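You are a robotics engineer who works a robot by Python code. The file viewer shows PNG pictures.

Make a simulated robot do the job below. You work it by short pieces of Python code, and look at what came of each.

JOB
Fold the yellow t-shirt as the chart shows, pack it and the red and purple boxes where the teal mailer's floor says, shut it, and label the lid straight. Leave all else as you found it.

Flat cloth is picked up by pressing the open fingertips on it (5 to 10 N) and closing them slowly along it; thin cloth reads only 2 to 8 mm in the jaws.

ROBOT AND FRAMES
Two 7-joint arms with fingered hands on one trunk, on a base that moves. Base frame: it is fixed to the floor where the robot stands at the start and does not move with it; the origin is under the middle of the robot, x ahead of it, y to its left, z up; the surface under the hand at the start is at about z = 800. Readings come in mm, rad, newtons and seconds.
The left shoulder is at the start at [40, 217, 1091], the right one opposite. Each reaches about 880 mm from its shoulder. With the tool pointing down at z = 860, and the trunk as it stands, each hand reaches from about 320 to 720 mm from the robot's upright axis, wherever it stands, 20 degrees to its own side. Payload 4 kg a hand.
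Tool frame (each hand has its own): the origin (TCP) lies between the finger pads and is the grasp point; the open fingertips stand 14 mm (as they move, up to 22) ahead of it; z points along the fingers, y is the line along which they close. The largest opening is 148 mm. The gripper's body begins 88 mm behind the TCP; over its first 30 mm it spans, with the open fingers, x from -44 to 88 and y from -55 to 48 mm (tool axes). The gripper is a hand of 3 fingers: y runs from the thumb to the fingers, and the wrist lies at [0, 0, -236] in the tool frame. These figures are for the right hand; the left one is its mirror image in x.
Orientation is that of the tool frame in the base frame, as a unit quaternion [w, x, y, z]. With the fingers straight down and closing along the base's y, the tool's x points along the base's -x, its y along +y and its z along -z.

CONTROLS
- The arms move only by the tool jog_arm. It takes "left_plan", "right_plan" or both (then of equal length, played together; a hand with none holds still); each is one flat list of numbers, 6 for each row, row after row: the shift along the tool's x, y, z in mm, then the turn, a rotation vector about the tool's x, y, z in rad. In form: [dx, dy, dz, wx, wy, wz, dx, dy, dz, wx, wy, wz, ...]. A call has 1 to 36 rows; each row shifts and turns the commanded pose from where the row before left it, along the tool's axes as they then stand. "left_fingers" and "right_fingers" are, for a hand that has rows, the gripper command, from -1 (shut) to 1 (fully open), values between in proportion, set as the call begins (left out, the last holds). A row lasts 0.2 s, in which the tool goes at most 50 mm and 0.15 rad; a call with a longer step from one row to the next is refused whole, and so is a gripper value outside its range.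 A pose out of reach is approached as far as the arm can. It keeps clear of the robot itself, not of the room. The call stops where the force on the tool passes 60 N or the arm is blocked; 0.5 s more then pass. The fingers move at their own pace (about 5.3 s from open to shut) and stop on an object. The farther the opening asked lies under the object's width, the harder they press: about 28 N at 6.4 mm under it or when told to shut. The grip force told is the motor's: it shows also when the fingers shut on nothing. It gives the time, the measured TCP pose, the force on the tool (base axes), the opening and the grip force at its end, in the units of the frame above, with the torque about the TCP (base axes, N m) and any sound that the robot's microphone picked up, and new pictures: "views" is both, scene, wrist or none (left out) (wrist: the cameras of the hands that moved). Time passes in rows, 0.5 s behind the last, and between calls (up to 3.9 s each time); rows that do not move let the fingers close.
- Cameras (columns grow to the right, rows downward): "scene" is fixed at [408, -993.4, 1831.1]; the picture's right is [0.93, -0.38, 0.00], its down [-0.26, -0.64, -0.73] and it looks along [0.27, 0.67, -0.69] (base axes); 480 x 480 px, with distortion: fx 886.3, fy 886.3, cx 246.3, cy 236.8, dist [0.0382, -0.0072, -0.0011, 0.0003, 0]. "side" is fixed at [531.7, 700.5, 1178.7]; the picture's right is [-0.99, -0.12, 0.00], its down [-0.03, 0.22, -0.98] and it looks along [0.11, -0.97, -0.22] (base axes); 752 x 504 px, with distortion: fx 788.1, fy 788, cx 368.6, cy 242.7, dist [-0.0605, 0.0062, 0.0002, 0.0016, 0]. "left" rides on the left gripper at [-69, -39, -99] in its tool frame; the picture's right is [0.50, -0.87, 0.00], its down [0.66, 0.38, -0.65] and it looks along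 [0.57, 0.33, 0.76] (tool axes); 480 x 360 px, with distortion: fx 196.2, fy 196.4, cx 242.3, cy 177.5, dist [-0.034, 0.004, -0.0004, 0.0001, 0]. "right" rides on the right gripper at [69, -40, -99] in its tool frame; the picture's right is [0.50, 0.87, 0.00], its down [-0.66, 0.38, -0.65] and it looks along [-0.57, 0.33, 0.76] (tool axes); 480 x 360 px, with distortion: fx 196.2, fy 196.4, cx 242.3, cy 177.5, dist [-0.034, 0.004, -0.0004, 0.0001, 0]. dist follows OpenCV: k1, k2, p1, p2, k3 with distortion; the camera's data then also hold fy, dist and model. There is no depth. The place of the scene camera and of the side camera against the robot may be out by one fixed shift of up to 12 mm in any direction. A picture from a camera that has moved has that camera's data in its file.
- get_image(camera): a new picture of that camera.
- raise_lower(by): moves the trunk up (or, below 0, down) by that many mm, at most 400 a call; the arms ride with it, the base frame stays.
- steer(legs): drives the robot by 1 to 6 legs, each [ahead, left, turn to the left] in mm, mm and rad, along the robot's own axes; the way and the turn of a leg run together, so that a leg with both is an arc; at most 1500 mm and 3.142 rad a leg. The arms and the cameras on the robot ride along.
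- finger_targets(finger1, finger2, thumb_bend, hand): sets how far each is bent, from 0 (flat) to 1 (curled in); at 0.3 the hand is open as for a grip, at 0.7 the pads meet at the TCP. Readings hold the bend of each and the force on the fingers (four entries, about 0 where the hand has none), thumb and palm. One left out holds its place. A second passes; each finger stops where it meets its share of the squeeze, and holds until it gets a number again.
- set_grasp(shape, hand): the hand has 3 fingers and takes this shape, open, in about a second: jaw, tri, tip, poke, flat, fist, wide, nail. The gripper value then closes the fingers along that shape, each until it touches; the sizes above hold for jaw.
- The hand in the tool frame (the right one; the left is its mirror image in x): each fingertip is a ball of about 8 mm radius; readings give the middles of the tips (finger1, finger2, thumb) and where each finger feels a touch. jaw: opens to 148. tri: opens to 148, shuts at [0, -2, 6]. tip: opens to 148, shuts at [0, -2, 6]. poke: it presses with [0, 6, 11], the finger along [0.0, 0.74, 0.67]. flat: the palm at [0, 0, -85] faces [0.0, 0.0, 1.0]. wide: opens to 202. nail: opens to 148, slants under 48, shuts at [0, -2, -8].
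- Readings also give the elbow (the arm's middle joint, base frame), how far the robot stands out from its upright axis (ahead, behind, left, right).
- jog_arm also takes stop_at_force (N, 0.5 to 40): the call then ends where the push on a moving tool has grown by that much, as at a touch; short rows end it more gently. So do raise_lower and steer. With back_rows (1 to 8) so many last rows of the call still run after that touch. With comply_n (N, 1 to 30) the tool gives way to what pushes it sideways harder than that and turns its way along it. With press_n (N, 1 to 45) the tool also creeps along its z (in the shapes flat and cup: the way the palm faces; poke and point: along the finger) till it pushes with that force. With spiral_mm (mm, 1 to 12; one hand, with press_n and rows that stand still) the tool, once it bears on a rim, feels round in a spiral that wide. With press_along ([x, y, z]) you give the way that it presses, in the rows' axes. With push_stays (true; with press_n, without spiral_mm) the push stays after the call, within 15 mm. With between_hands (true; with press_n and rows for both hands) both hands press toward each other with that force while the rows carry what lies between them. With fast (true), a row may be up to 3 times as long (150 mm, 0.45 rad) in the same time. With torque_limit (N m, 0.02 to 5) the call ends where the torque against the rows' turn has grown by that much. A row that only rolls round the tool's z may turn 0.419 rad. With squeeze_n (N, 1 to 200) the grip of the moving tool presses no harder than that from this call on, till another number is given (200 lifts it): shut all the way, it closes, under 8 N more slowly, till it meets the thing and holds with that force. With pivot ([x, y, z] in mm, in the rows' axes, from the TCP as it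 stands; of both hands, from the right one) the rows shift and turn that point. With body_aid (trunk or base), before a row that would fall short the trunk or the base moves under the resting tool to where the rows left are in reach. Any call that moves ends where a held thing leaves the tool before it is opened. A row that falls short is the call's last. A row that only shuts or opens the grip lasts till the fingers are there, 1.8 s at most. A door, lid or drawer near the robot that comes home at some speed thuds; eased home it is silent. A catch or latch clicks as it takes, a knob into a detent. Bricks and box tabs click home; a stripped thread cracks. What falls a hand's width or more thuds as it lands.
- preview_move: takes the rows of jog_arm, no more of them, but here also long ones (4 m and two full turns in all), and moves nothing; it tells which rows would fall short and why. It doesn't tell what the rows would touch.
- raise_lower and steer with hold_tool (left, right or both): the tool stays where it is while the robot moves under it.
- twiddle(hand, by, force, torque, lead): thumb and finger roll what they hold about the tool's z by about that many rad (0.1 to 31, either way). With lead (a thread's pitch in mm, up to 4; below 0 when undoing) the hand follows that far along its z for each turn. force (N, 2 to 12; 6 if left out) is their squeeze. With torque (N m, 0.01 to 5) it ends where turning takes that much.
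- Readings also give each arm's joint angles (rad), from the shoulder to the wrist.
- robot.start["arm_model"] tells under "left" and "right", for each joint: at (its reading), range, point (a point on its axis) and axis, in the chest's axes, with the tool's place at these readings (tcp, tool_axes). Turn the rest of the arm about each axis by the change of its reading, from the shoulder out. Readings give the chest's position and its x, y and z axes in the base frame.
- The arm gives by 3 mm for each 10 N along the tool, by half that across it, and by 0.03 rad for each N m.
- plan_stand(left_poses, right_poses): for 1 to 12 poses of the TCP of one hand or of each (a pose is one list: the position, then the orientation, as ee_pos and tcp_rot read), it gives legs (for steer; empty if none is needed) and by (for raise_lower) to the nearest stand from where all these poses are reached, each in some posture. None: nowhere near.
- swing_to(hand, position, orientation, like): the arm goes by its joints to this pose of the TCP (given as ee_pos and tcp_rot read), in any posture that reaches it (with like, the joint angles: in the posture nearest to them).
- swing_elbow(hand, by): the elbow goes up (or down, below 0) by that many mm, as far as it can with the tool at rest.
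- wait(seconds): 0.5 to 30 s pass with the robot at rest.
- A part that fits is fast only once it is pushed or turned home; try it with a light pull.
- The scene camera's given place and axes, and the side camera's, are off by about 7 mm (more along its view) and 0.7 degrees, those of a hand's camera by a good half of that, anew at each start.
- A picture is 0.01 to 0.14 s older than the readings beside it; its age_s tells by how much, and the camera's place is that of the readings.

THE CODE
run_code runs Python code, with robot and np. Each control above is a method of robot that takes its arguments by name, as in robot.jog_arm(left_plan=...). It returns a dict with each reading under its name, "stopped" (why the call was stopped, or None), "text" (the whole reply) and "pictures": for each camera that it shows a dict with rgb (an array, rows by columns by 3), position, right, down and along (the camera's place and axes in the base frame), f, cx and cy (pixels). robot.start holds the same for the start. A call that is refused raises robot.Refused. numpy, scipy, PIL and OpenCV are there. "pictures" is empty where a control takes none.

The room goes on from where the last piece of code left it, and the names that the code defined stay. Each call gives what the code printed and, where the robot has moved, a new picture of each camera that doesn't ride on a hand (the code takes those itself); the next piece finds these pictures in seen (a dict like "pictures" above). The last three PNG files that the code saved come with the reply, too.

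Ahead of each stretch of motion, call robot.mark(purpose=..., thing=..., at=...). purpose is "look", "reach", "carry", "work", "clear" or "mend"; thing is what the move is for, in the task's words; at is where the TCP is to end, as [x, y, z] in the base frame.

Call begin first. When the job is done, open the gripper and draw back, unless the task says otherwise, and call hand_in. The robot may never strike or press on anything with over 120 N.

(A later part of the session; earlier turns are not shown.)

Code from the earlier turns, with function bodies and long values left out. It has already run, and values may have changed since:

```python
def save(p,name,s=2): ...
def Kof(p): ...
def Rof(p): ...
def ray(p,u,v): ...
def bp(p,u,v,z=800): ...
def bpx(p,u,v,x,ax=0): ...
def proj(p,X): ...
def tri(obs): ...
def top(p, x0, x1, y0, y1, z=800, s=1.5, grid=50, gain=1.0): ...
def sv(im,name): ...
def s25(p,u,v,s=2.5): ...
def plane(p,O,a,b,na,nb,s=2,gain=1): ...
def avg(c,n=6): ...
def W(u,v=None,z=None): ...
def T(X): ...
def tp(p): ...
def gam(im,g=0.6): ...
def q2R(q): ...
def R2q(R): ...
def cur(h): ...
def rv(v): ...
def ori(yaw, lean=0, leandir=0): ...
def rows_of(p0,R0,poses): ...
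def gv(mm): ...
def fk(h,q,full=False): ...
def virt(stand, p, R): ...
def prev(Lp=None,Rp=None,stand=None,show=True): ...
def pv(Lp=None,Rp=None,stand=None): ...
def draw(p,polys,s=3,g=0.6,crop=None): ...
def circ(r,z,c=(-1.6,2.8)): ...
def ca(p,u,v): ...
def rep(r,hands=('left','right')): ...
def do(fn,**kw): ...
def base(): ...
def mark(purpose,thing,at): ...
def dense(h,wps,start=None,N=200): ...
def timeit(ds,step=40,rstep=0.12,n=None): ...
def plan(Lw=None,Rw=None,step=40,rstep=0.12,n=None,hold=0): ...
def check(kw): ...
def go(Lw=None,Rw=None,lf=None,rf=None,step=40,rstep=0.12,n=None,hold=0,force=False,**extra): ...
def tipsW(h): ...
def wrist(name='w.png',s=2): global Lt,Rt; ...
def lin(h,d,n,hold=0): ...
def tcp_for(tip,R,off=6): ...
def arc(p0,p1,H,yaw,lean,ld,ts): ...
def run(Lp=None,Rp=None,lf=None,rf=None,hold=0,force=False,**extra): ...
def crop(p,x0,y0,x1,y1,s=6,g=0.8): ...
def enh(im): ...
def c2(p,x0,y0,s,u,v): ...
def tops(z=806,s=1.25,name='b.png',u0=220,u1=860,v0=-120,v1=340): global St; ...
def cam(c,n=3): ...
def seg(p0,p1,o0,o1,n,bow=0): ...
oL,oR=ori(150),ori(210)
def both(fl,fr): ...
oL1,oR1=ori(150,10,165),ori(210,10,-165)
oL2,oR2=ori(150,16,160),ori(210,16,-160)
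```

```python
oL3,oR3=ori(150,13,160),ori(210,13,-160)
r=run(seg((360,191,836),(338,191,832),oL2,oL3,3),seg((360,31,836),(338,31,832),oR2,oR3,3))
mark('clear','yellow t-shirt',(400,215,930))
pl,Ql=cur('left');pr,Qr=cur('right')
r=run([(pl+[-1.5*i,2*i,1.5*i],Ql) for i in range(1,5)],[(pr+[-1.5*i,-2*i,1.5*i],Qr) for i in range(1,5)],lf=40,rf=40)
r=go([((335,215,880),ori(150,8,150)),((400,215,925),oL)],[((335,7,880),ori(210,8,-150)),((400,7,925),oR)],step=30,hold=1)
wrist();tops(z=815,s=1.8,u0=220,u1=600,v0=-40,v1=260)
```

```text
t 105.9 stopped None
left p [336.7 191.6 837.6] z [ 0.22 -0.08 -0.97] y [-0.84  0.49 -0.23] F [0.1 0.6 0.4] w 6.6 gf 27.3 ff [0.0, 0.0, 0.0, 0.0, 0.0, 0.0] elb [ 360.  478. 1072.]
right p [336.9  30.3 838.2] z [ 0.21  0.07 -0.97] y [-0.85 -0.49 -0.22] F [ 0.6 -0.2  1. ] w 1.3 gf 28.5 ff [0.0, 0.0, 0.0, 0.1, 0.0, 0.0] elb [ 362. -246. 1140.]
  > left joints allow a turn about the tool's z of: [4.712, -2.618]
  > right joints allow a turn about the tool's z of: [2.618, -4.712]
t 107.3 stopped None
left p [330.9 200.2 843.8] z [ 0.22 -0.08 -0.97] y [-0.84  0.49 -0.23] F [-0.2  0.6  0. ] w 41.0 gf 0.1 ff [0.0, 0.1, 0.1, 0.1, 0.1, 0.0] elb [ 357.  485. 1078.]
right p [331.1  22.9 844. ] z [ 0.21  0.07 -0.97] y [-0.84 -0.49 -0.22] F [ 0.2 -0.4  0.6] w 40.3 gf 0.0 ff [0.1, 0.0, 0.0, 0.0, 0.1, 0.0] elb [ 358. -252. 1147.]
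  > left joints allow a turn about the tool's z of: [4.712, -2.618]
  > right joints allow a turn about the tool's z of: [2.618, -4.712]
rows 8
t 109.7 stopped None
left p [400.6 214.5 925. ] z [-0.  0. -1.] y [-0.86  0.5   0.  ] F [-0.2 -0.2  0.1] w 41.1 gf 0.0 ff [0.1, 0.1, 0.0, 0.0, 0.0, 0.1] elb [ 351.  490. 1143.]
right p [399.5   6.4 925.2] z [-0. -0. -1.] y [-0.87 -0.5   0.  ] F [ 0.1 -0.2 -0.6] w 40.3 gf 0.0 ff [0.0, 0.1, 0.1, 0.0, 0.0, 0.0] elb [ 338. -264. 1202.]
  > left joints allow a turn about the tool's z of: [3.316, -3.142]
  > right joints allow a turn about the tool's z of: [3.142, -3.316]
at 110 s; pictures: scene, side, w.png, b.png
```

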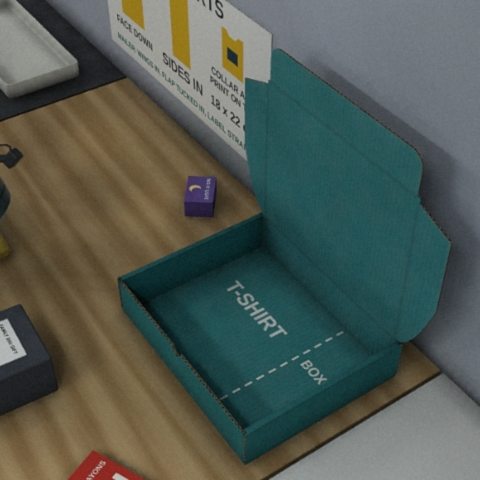

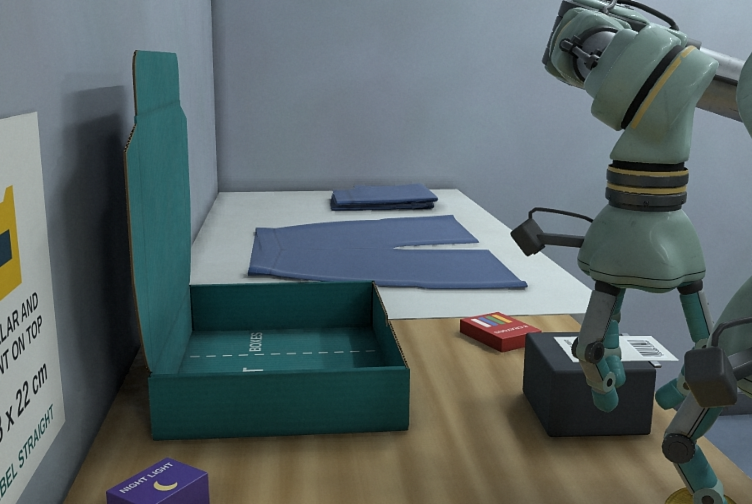

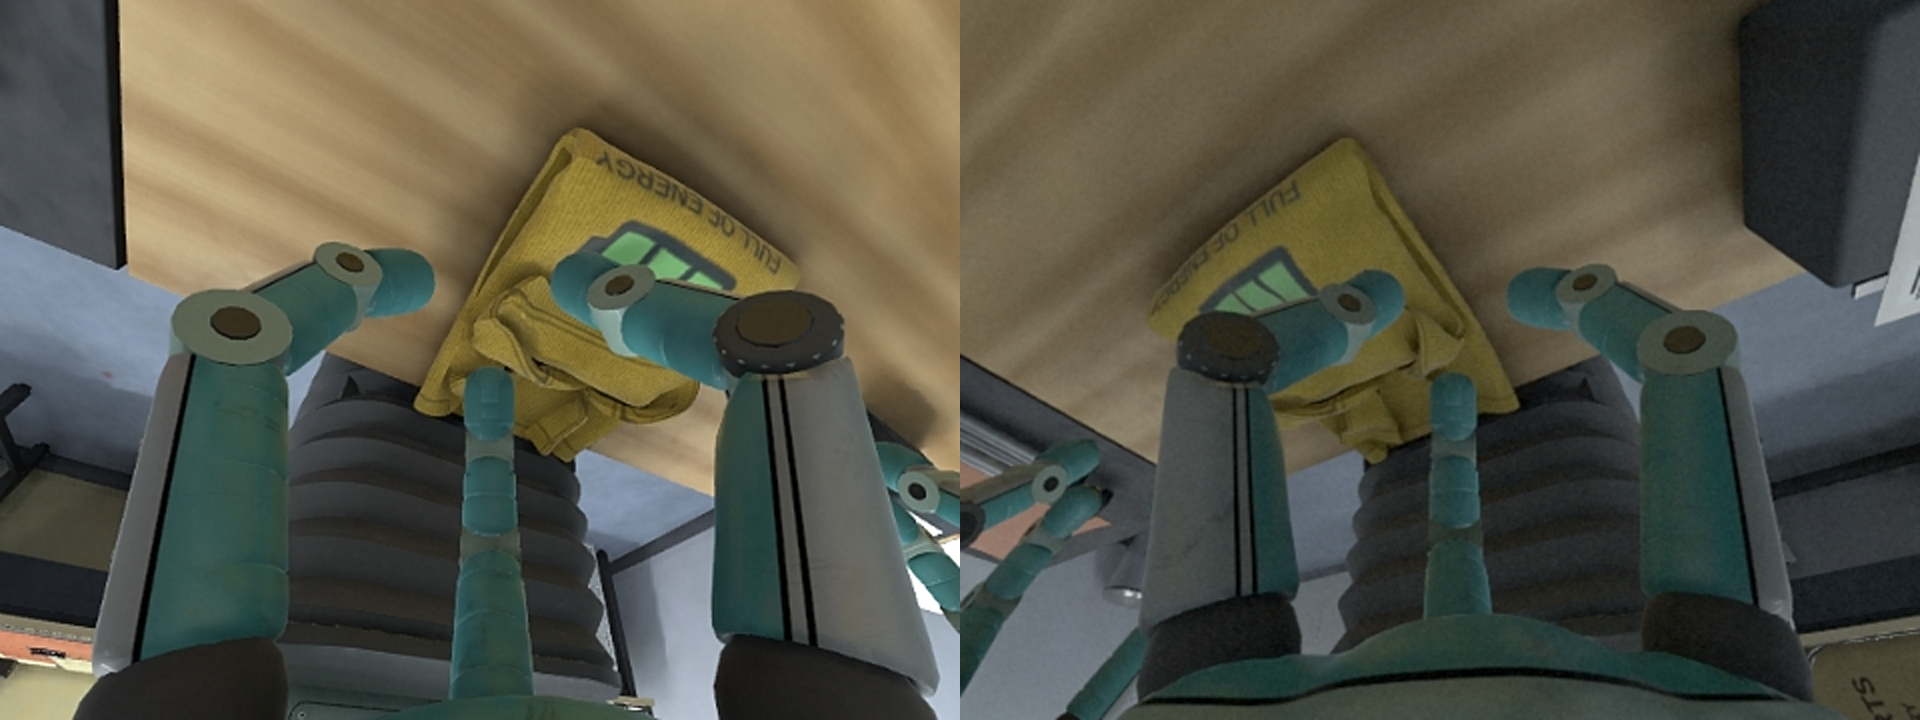

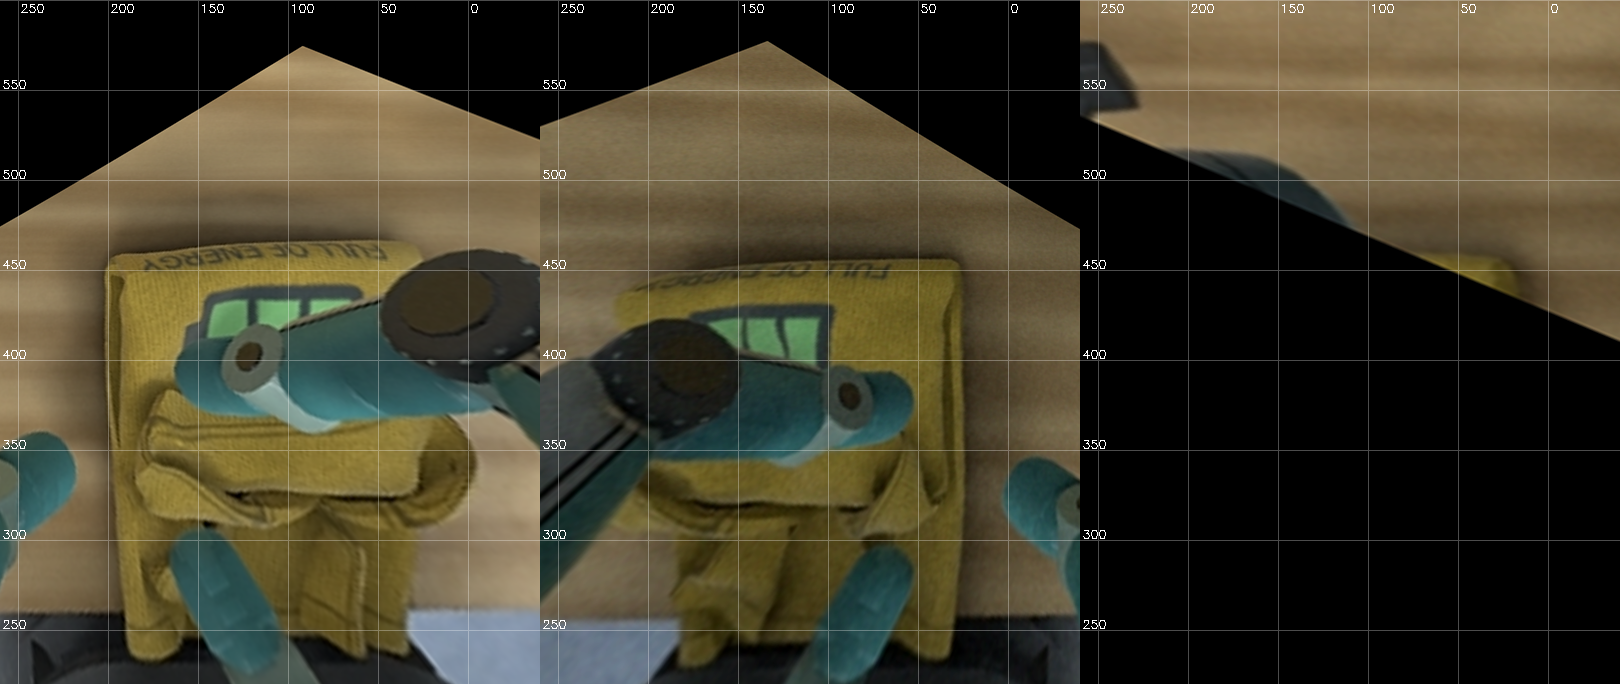

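```python
def lean2(yaw,fu,fv):
    # wrist leans fu degrees toward +u and fv degrees toward +v
    return ori(yaw,np.hypot(fu,fv),np.degrees(np.arctan2(fv,fu)))
for sp,fl,fr in [(122,0,-3),(122,2,-2),(122,0,0),(130,0,0)]:
    print(sp,fl,fr)
    pv([((455,168,880),lean2(120,8,fl)),((457,168,820),lean2(120,8,fl)),((480,168,1085),lean2(120,-15,fl))],[((455,168-sp,880),lean2(240,8,fr)),((457,168-sp,820),lean2(240,8,fr)),((480,168-sp,1085),lean2(240,-15,fr))])
stand=(-10,-335,0,0)
for ln in (28,33,36):
    print(ln);pv([((480,-260,1085),lean2(120,-15,0)),((570,-260,1085),lean2(120,-20,0)),((575,-260,1005),lean2(120,-20,0)),((767,-260,828),lean2(120,-ln,0))],
   [((480,-382,1085),lean2(240,-15,-3)),((570,-382,1085),lean2(240,-20,-3)),((575,-382,1005),lean2(240,-20,-3)),((767,-382,828),lean2(240,-ln,-6))],stand)
```

```text
122 0 -3
['every row is in reach']
122 2 -2
['every row is in reach']
122 0 0
['every row is in reach']
130 0 0
['every row is in reach']
28
['every row is in reach']
33
['every row is in reach']
36
['every row is in reach']
at 110 s; pictures: scene, side
```

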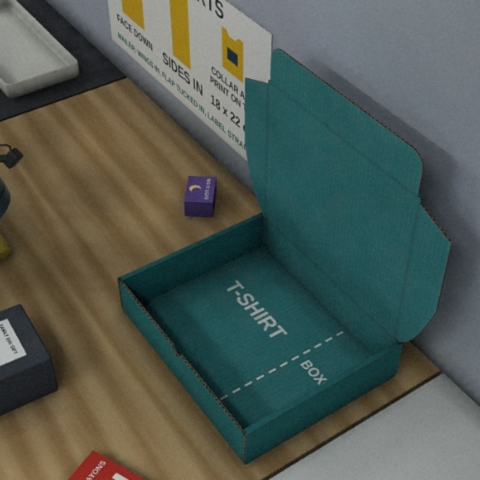

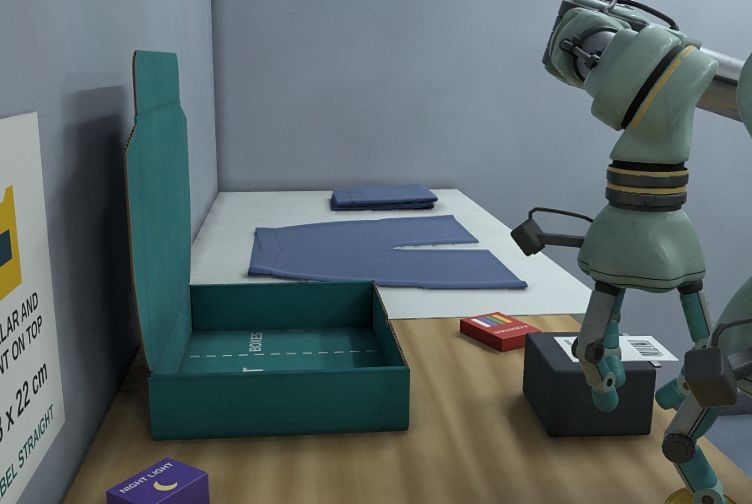

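```python
gL,gR=ori(125,8,5),ori(222,8,-18)
mark('reach','yellow t-shirt',(459,168,819))
r=go([((445,180,895),ori(132,5,5)),((459,168,856),gL)],[((440,30,895),ori(218,5,-18)),((454,40,856),gR)],lf=48,rf=48,step=25,hold=1)
print(tipsW('left').round(),tipsW('right').round())
wrist();tops(z=815,s=1.8,u0=220,u1=600,v0=-40,v1=260)
```

```text
rows 8
t 111.6 stopped None
left p [458.6 167.8 856.1] z [-0.14 -0.01 -0.99] y [-0.57  0.82  0.07] F [ 0.6 -0.2 -0.1] w 48.2 gf 0.0 ff [0.0, 0.0, 0.0, 0.0, 0.0, 0.0] elb [ 379.  428. 1110.]
right p [454.8  40.  856.3] z [-0.13  0.05 -0.99] y [-0.74 -0.67  0.06] F [-0.  -0.1 -1.2] w 47.7 gf 0.1 ff [0.1, 0.0, 0.0, 0.1, 0.0, 0.1] elb [ 370. -222. 1149.]
  > left joints allow a turn about the tool's z of: [2.793, -3.84]
  > right joints allow a turn about the tool's z of: [3.491, -2.967]
[[471. 197. 849.]
 [426. 165. 854.]
 [476. 142. 849.]] [[460.   9. 848.]
 [424.  50. 855.]
 [478.  62. 848.]]
at 112 s; pictures: scene, side, w.png, b.png
```

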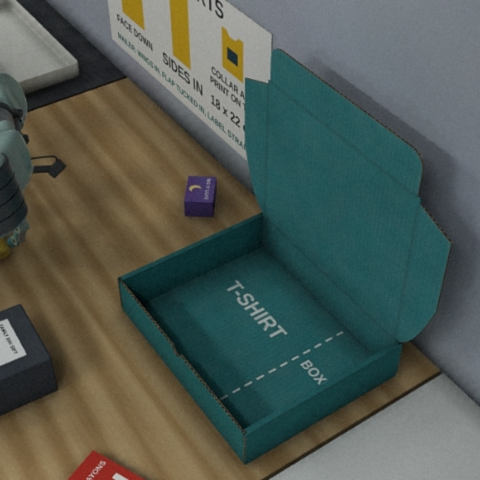

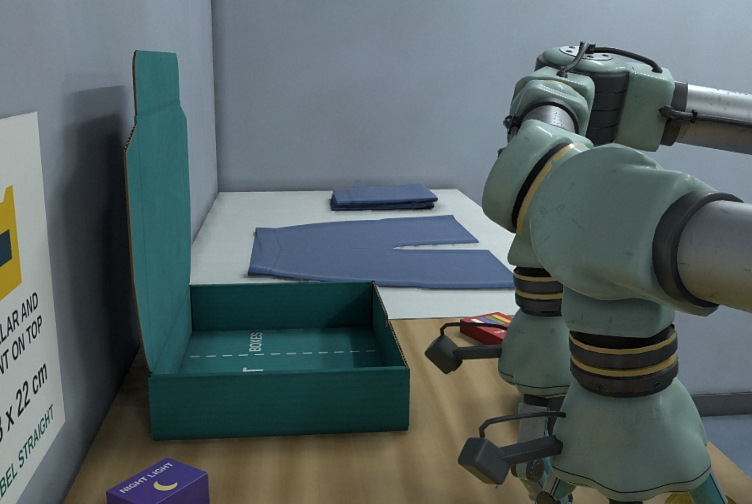

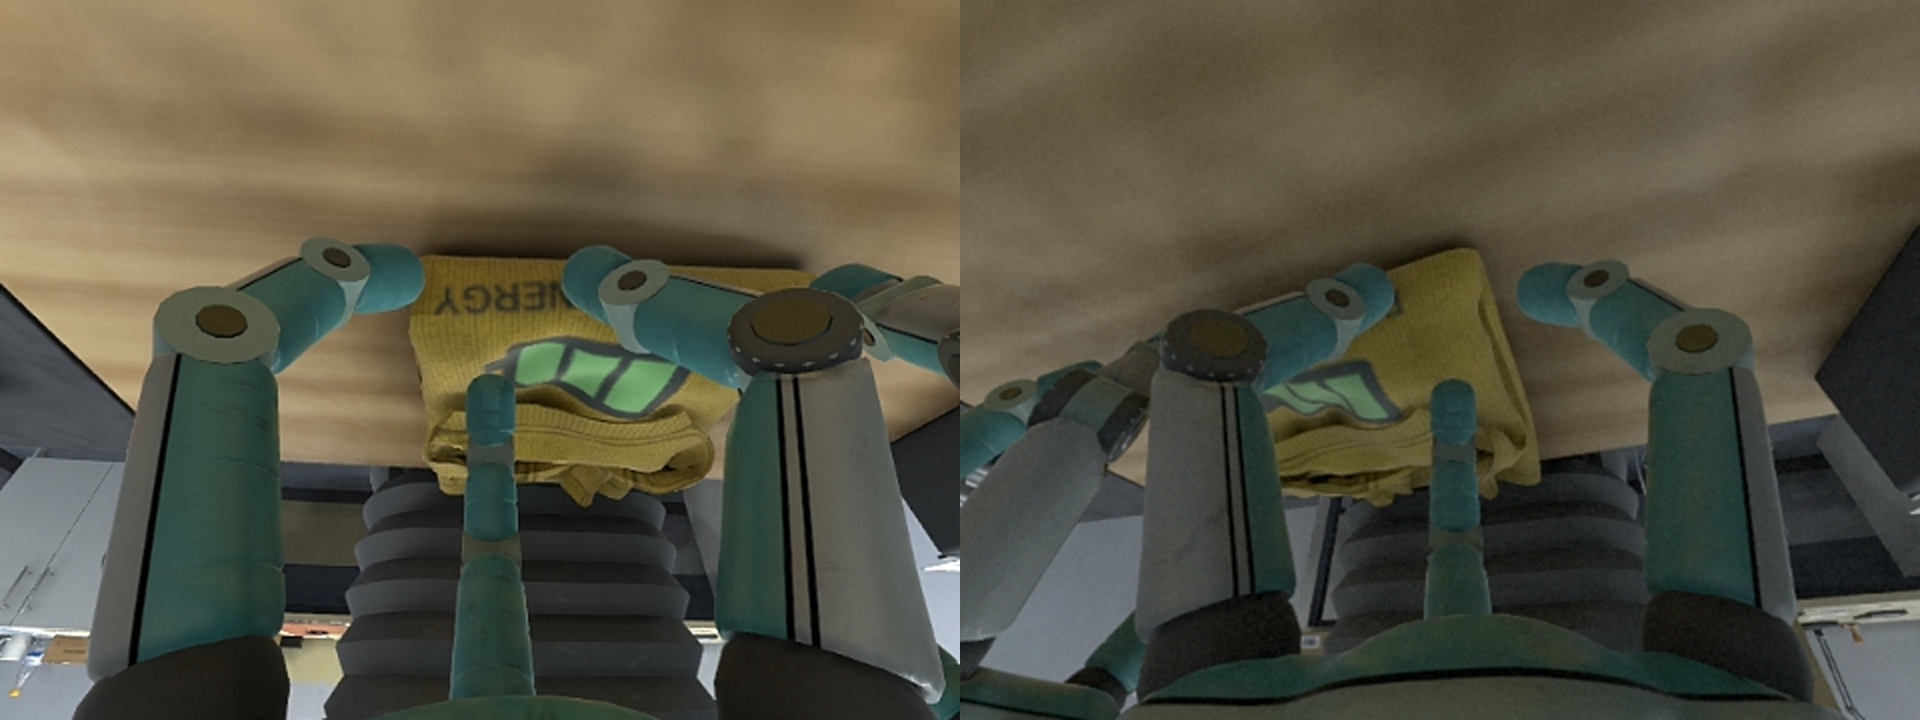

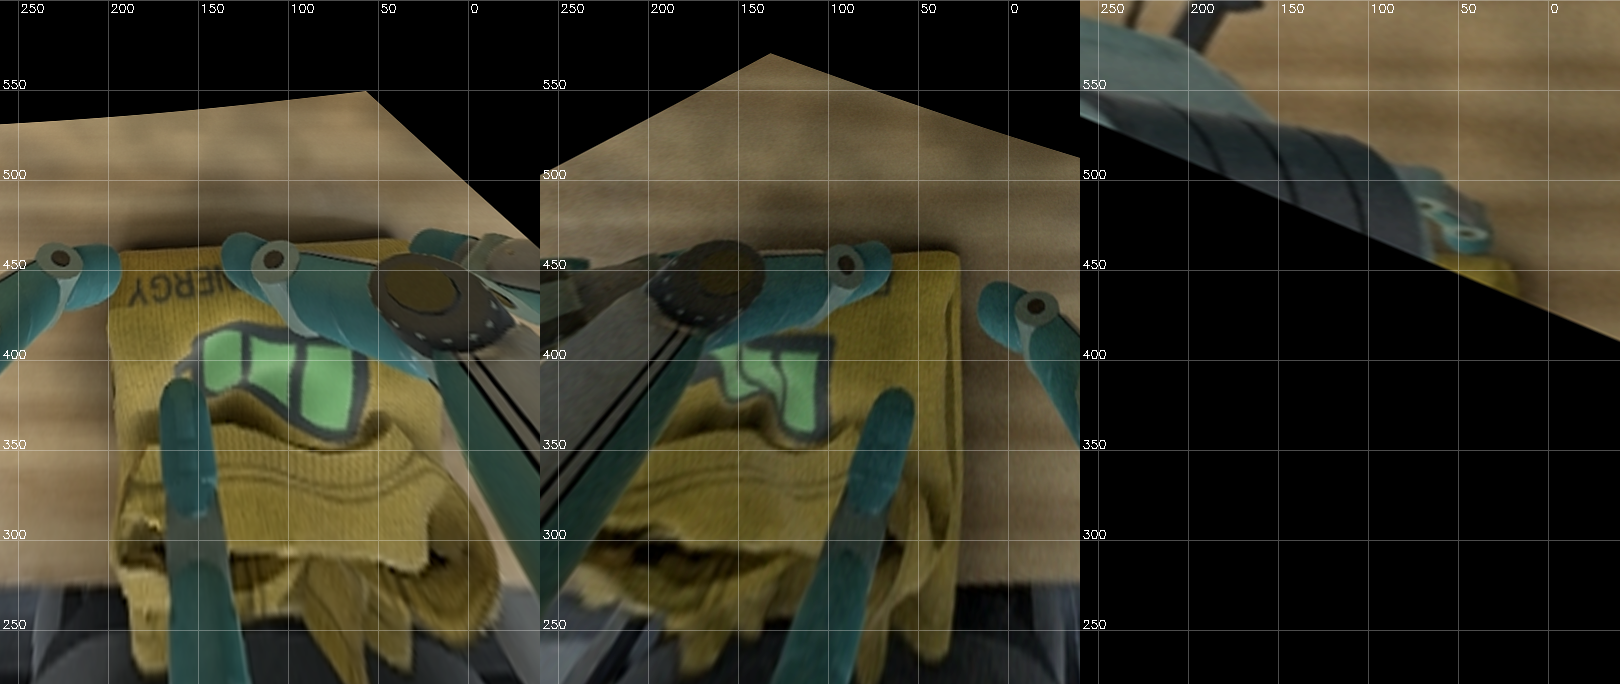

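```python
r=go([((462,168,824),gL)],[((456,41,824),gR)],n=4)
r=do('jog_arm',left_plan=[0.]*6*7,right_plan=[0.]*6*7,press_n=7)
print(tipsW('left').round(1),tipsW('right').round(1))
wrist()
```

```text
rows 4
t 112.9 stopped None
left p [462.4 168.2 823.9] z [-0.14 -0.01 -0.99] y [-0.57  0.82  0.07] F [-0.1  0.2  0.6] w 48.2 gf 0.1 ff [0.1, 0.0, 0.0, 0.0, 0.0, 0.0] elb [ 380.  425. 1090.]
right p [455.6  41.5 823.9] z [-0.14  0.04 -0.99] y [-0.74 -0.67  0.07] F [ 0.3 -0.4 -0.7] w 47.7 gf 0.1 ff [0.1, 0.1, 0.0, 0.0, 0.1, 0.1] elb [ 374. -218. 1128.]
  > left joints allow a turn about the tool's z of: [2.793, -3.665]
  > right joints allow a turn about the tool's z of: [3.491, -2.967]
t 114.9 stopped None
left p [461.1 167.8 817.6] z [-0.14 -0.01 -0.99] y [-0.57  0.82  0.07] F [ 0.8 -0.3  6.6] w 48.8 gf 0.0 ff [2.5, 0.0, 0.0, 0.0, 1.3, 0.0] elb [ 380.  425. 1085.]
right p [454.9  41.4 817.6] z [-0.14  0.04 -0.99] y [-0.74 -0.67  0.07] F [ 1.  -0.6  7.4] w 47.2 gf 0.1 ff [2.5, 0.0, 0.0, 0.0, 2.6, 0.1] elb [ 375. -217. 1123.]
  > left_mean force: [0.69, 0.07, 4.22]
  > left_touch: [[-28.5, 11.7, 14.4], -, [-4.7, -33.8, 14.4]]
  > right_mean force: [0.94, -0.13, 4.7]
  > right_touch: [[28.2, 10.7, 15.4], -, [4.9, -32.9, 14.7]]
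  > left joints allow a turn about the tool's z of: [2.793, -3.665]
  > right joints allow a turn about the tool's z of: [3.491, -2.967]
[[472.8 196.3 810.5]
 [428.6 164.5 817.6]
 [478.4 141.8 810. ]] [[459.8  10.8 809.5]
 [423.9  51.7 816.5]
 [476.9  62.6 808.6]]
at 115 s; pictures: scene, side, w.png
```

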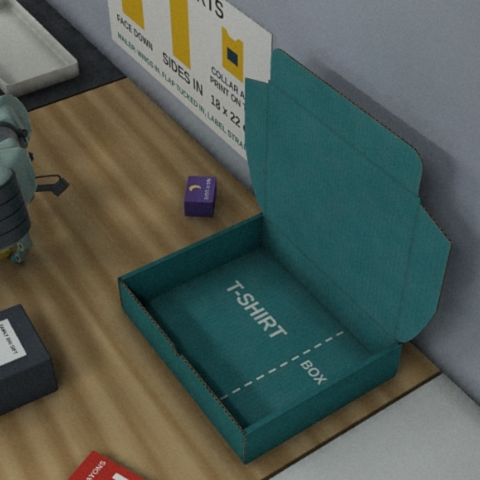

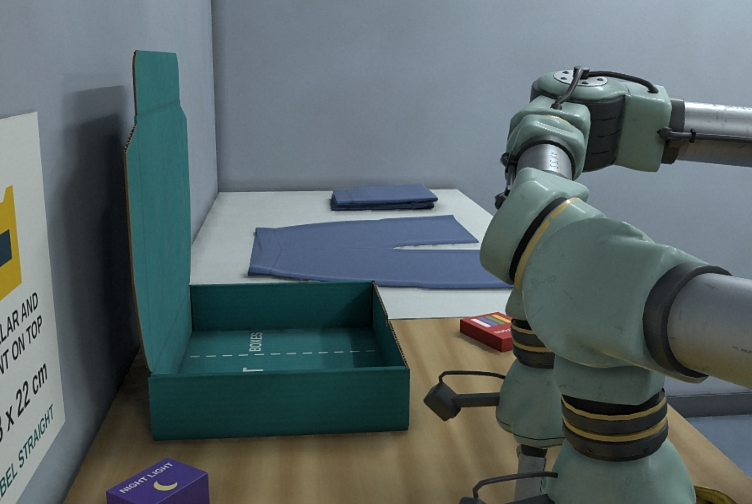

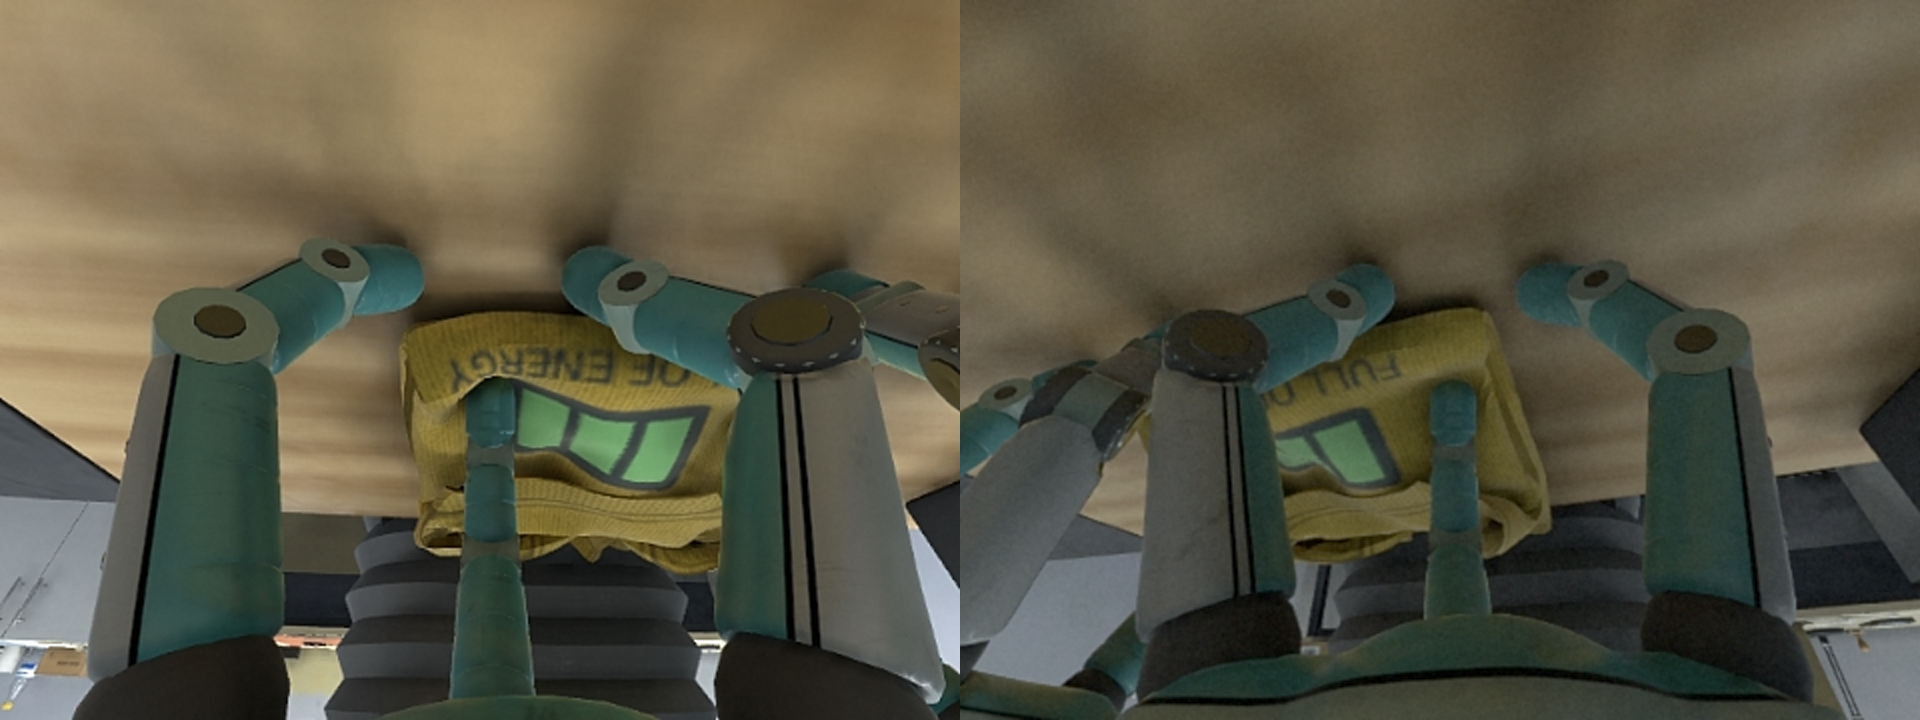

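```python
mark('carry','yellow t-shirt',(767,-260,828))
r=do('jog_arm',left_plan=lin('left',(-8,0,0),2,7),right_plan=lin('right',(-8,2,0),2,7),left_fingers=-1,right_fingers=-1,press_n=7)
print(tipsW('left').round(1),tipsW('right').round(1))
wrist()
```

```text
t 117.4 stopped None
left p [453.4 167.4 818. ] z [-0.14 -0.01 -0.99] y [-0.57  0.82  0.07] F [ 1.5 -1.5  6.5] w 0.3 gf 24.8 ff [0.1, 0.0, 0.0, 0.0, 0.0, 0.0] elb [ 378.  429. 1085.]
right p [446.4  44.  816.1] z [-0.14  0.05 -0.99] y [-0.74 -0.67  0.07] F [0.3 0.8 4.7] w 6.7 gf 28.2 ff [0.0, 0.0, 0.1, 0.0, 0.0, 0.0] elb [ 375. -218. 1122.]
  > left_mean force: [0.96, -0.82, 6.58]
  > right_mean force: [0.48, 0.71, 6.12]
  > left joints allow a turn about the tool's z of: [2.793, -3.665]
  > right joints allow a turn about the tool's z of: [3.491, -2.967]
[[453.2 173.4 809.8]
 [427.5 165.1 816.4]
 [455.7 161.7 809.7]] [[443.7  34.3 811.2]
 [432.3  48.7 815.8]
 [449.9  48.8 809.7]]
at 118 s; pictures: scene, side, w.png
```

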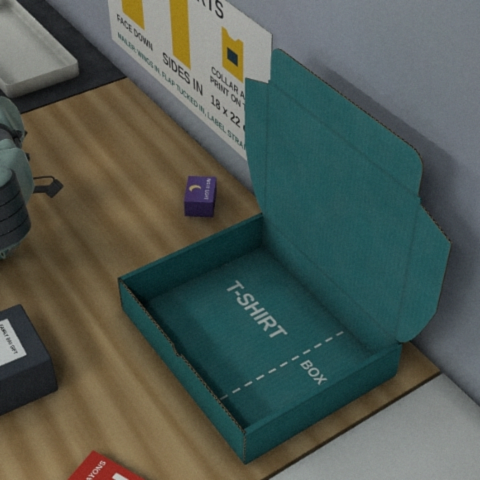

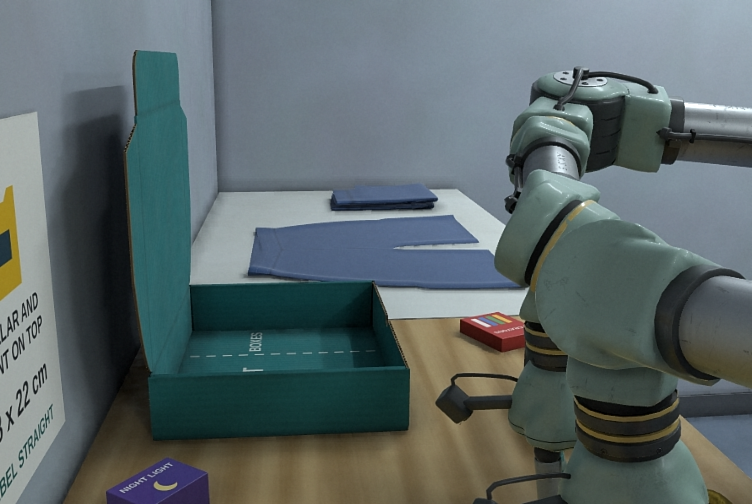

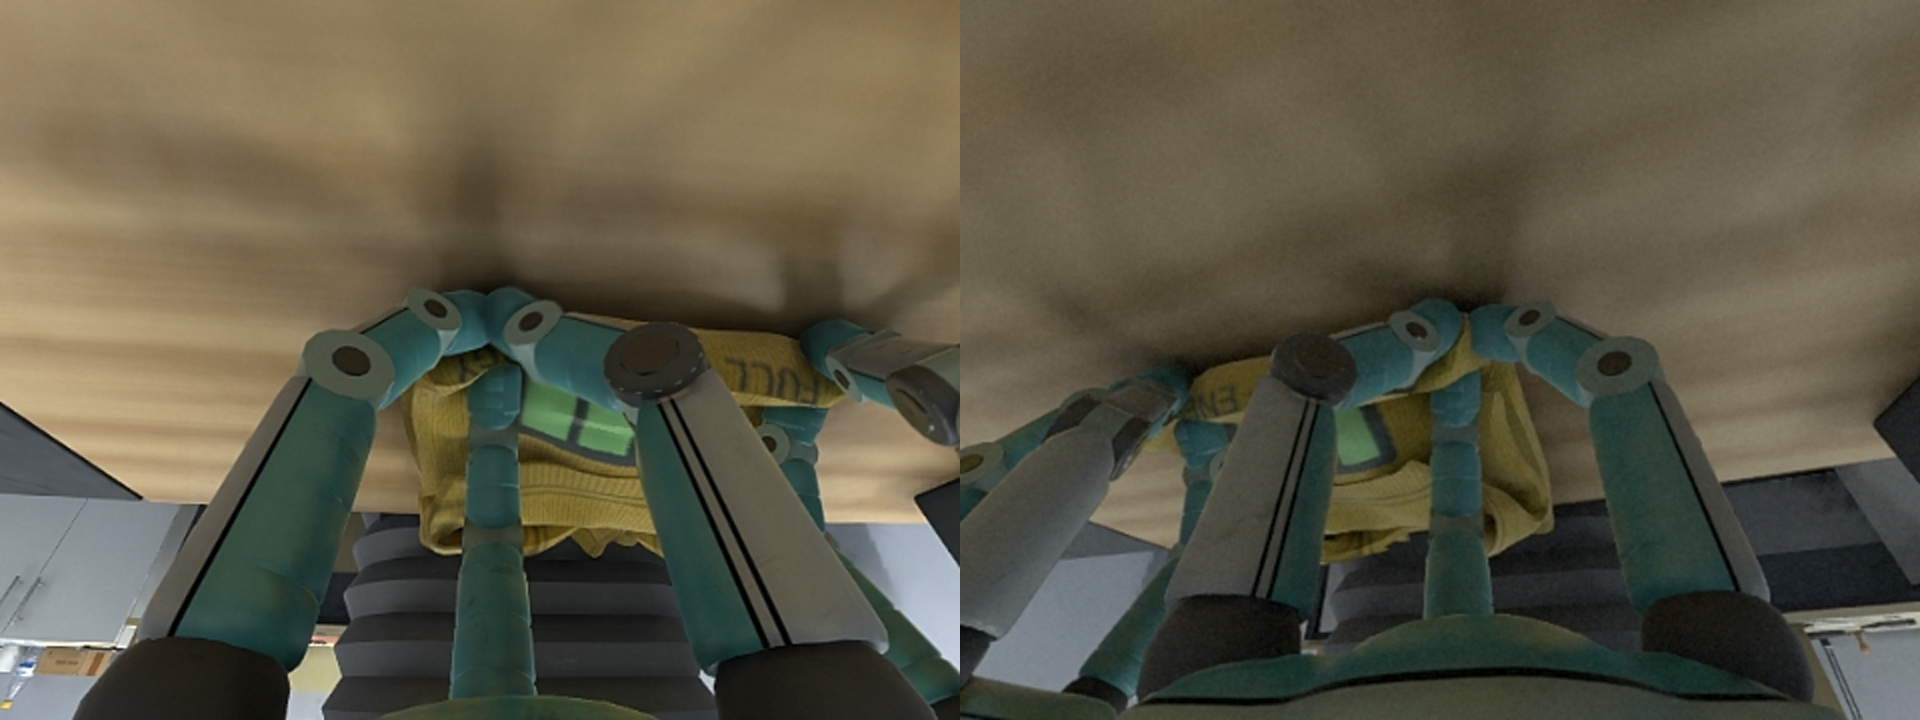

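```python
cL,cR=ori(125,10,180),ori(222,10,-165)
r=go([((462,168,870),ori(125,3,5)),((468,168,935),ori(125,3,180))],[((455,43,869),ori(222,3,-18)),((461,43,934),ori(222,3,-150))],step=20,hold=1)
print(tipsW('left').round(1),tipsW('right').round(1))
wrist()
```

```text
rows 9
t 120.4 stopped None
left p [467.5 168.5 931. ] z [ 0.05 -0.   -1.  ] y [-0.57  0.82 -0.03] F [-0.3 -0.8 -0.5] w 0.0 gf 12.7 ff [0.0, 0.0, 0.1, 0.0, 0.0, 0.0] elb [ 369.  437. 1166.]
right p [460.7  43.1 931.7] z [ 0.05  0.02 -1.  ] y [-0.74 -0.67 -0.05] F [ 0.1  0.2 -0.5] w 5.4 gf 12.4 ff [0.0, 0.0, 0.1, 0.0, 0.1, 0.1] elb [ 355. -225. 1205.]
  > left joints allow a turn about the tool's z of: [2.793, -3.665]
  > right joints allow a turn about the tool's z of: [3.491, -3.142]
[[467.7 174.2 923.2]
 [449.7 165.5 927.2]
 [470.5 164.9 925. ]] [[458.2  32.7 924.9]
 [446.4  47.  928.1]
 [466.5  47.4 926. ]]
at 121 s; pictures: scene, side, w.png
```

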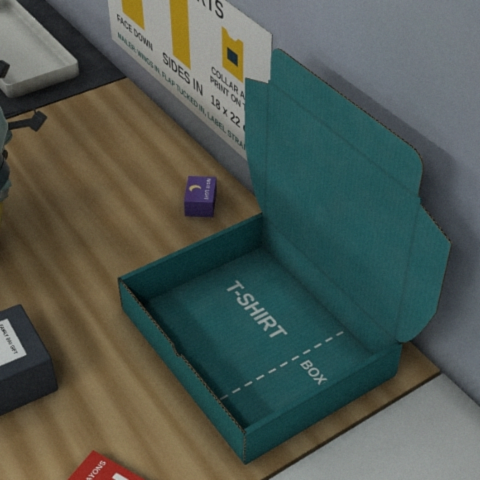

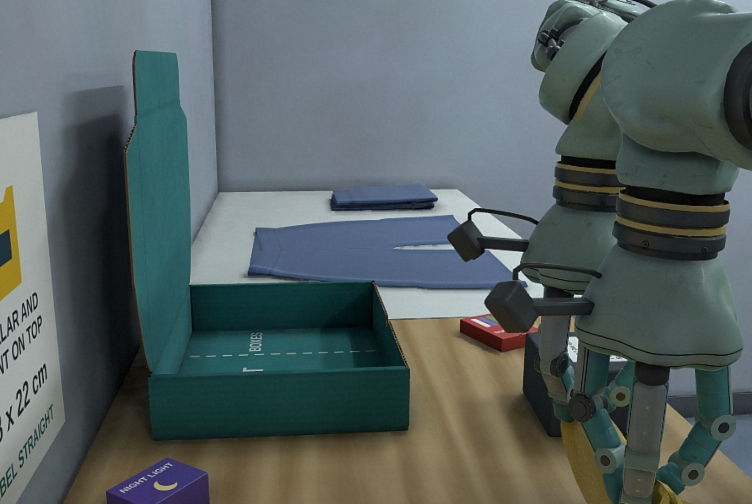

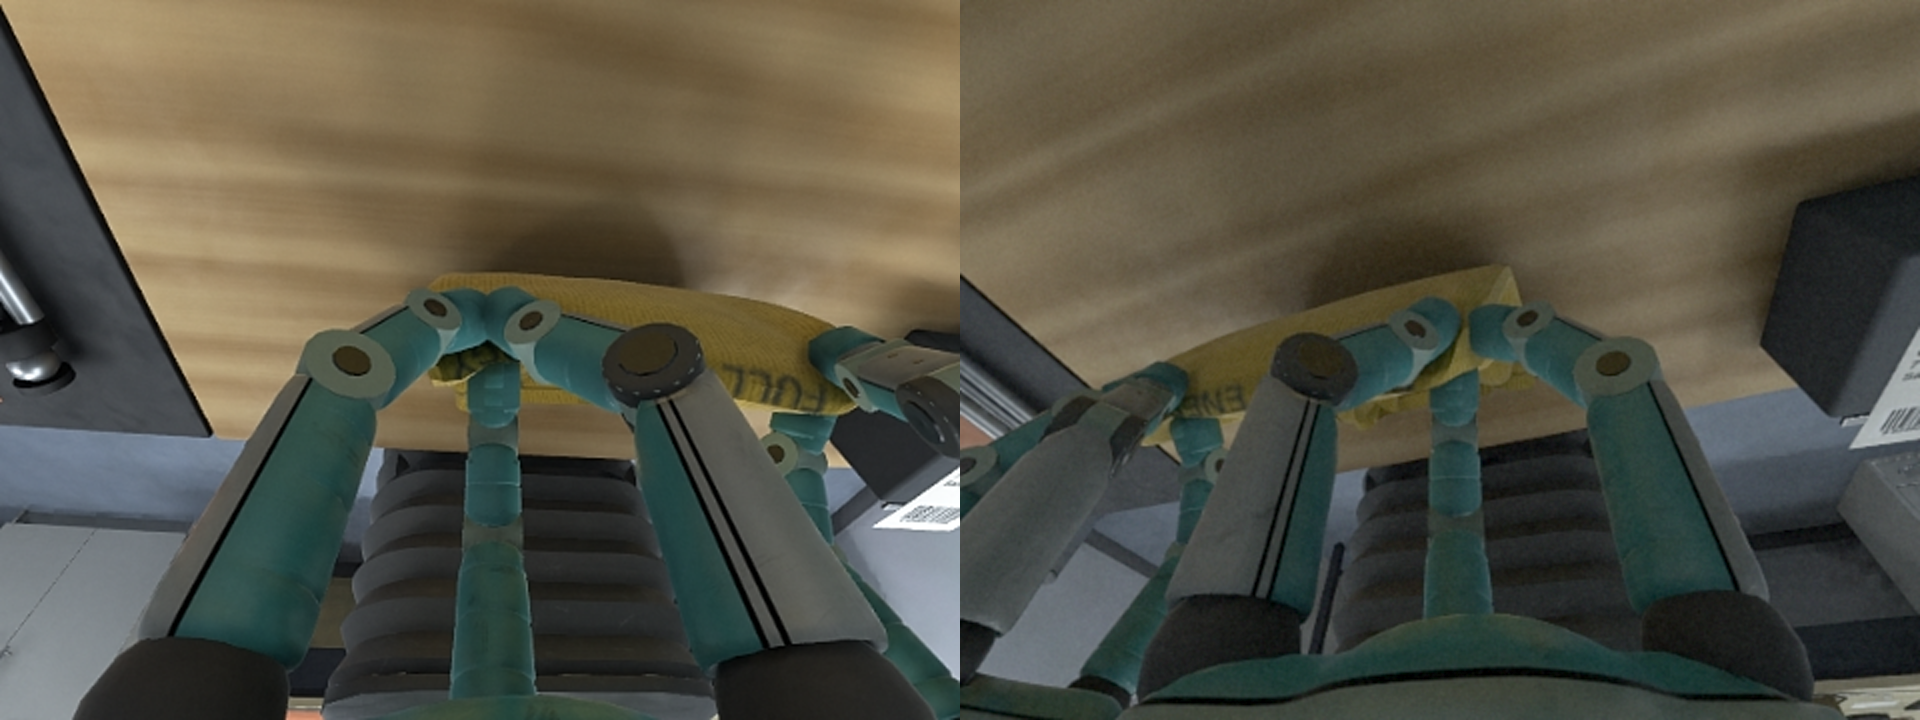

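```python
r=go([((478,168,1030),ori(125,10,180)),((492,168,1130),ori(125,18,180))],[((471,43,1031),ori(222,10,-165)),((485,43,1131),ori(222,18,-170))],step=28,hold=2)
print(tipsW('left').round(1),tipsW('right').round(1))
wrist();Dt=cam('side');St=cam('scene')
sv(crop(Dt,450,150,752,504,3),'a.png')
```

```text
rows 12
t 128.2 stopped None
left p [ 491.7  167.1 1130.3] z [ 0.31  0.01 -0.95] y [-0.55  0.82 -0.17] F [-0.7 -0.3 -0.9] w 0.0 gf 12.9 ff [0.1, 0.1, 0.0, 0.0, 0.1, 0.1] elb [ 318.  421. 1292.]
right p [ 484.2   43.5 1131.1] z [ 0.31  0.05 -0.95] y [-0.7  -0.67 -0.26] F [-0.2 -0.3  0.5] w 5.4 gf 12.3 ff [0.0, 0.0, 0.1, 0.1, 0.1, 0.1] elb [ 294. -221. 1314.]
  > left_mean force: [-0.77, -0.07, -0.57]
  > right_mean force: [-0.19, -0.28, 0.82]
  > left joints allow a turn about the tool's z of: [2.618, -3.84]
  > right joints allow a turn about the tool's z of: [3.665, -2.793]
[[ 493.9  172.9 1122.9]
 [ 476.2  165.2 1122.4]
 [ 496.1  163.6 1125.2]] [[ 483.6   33.4 1123.6]
 [ 471.3   47.6 1124. ]
 [ 491.2   48.  1127.2]]
at 130 s; pictures: scene, side, w.png, a.png
```

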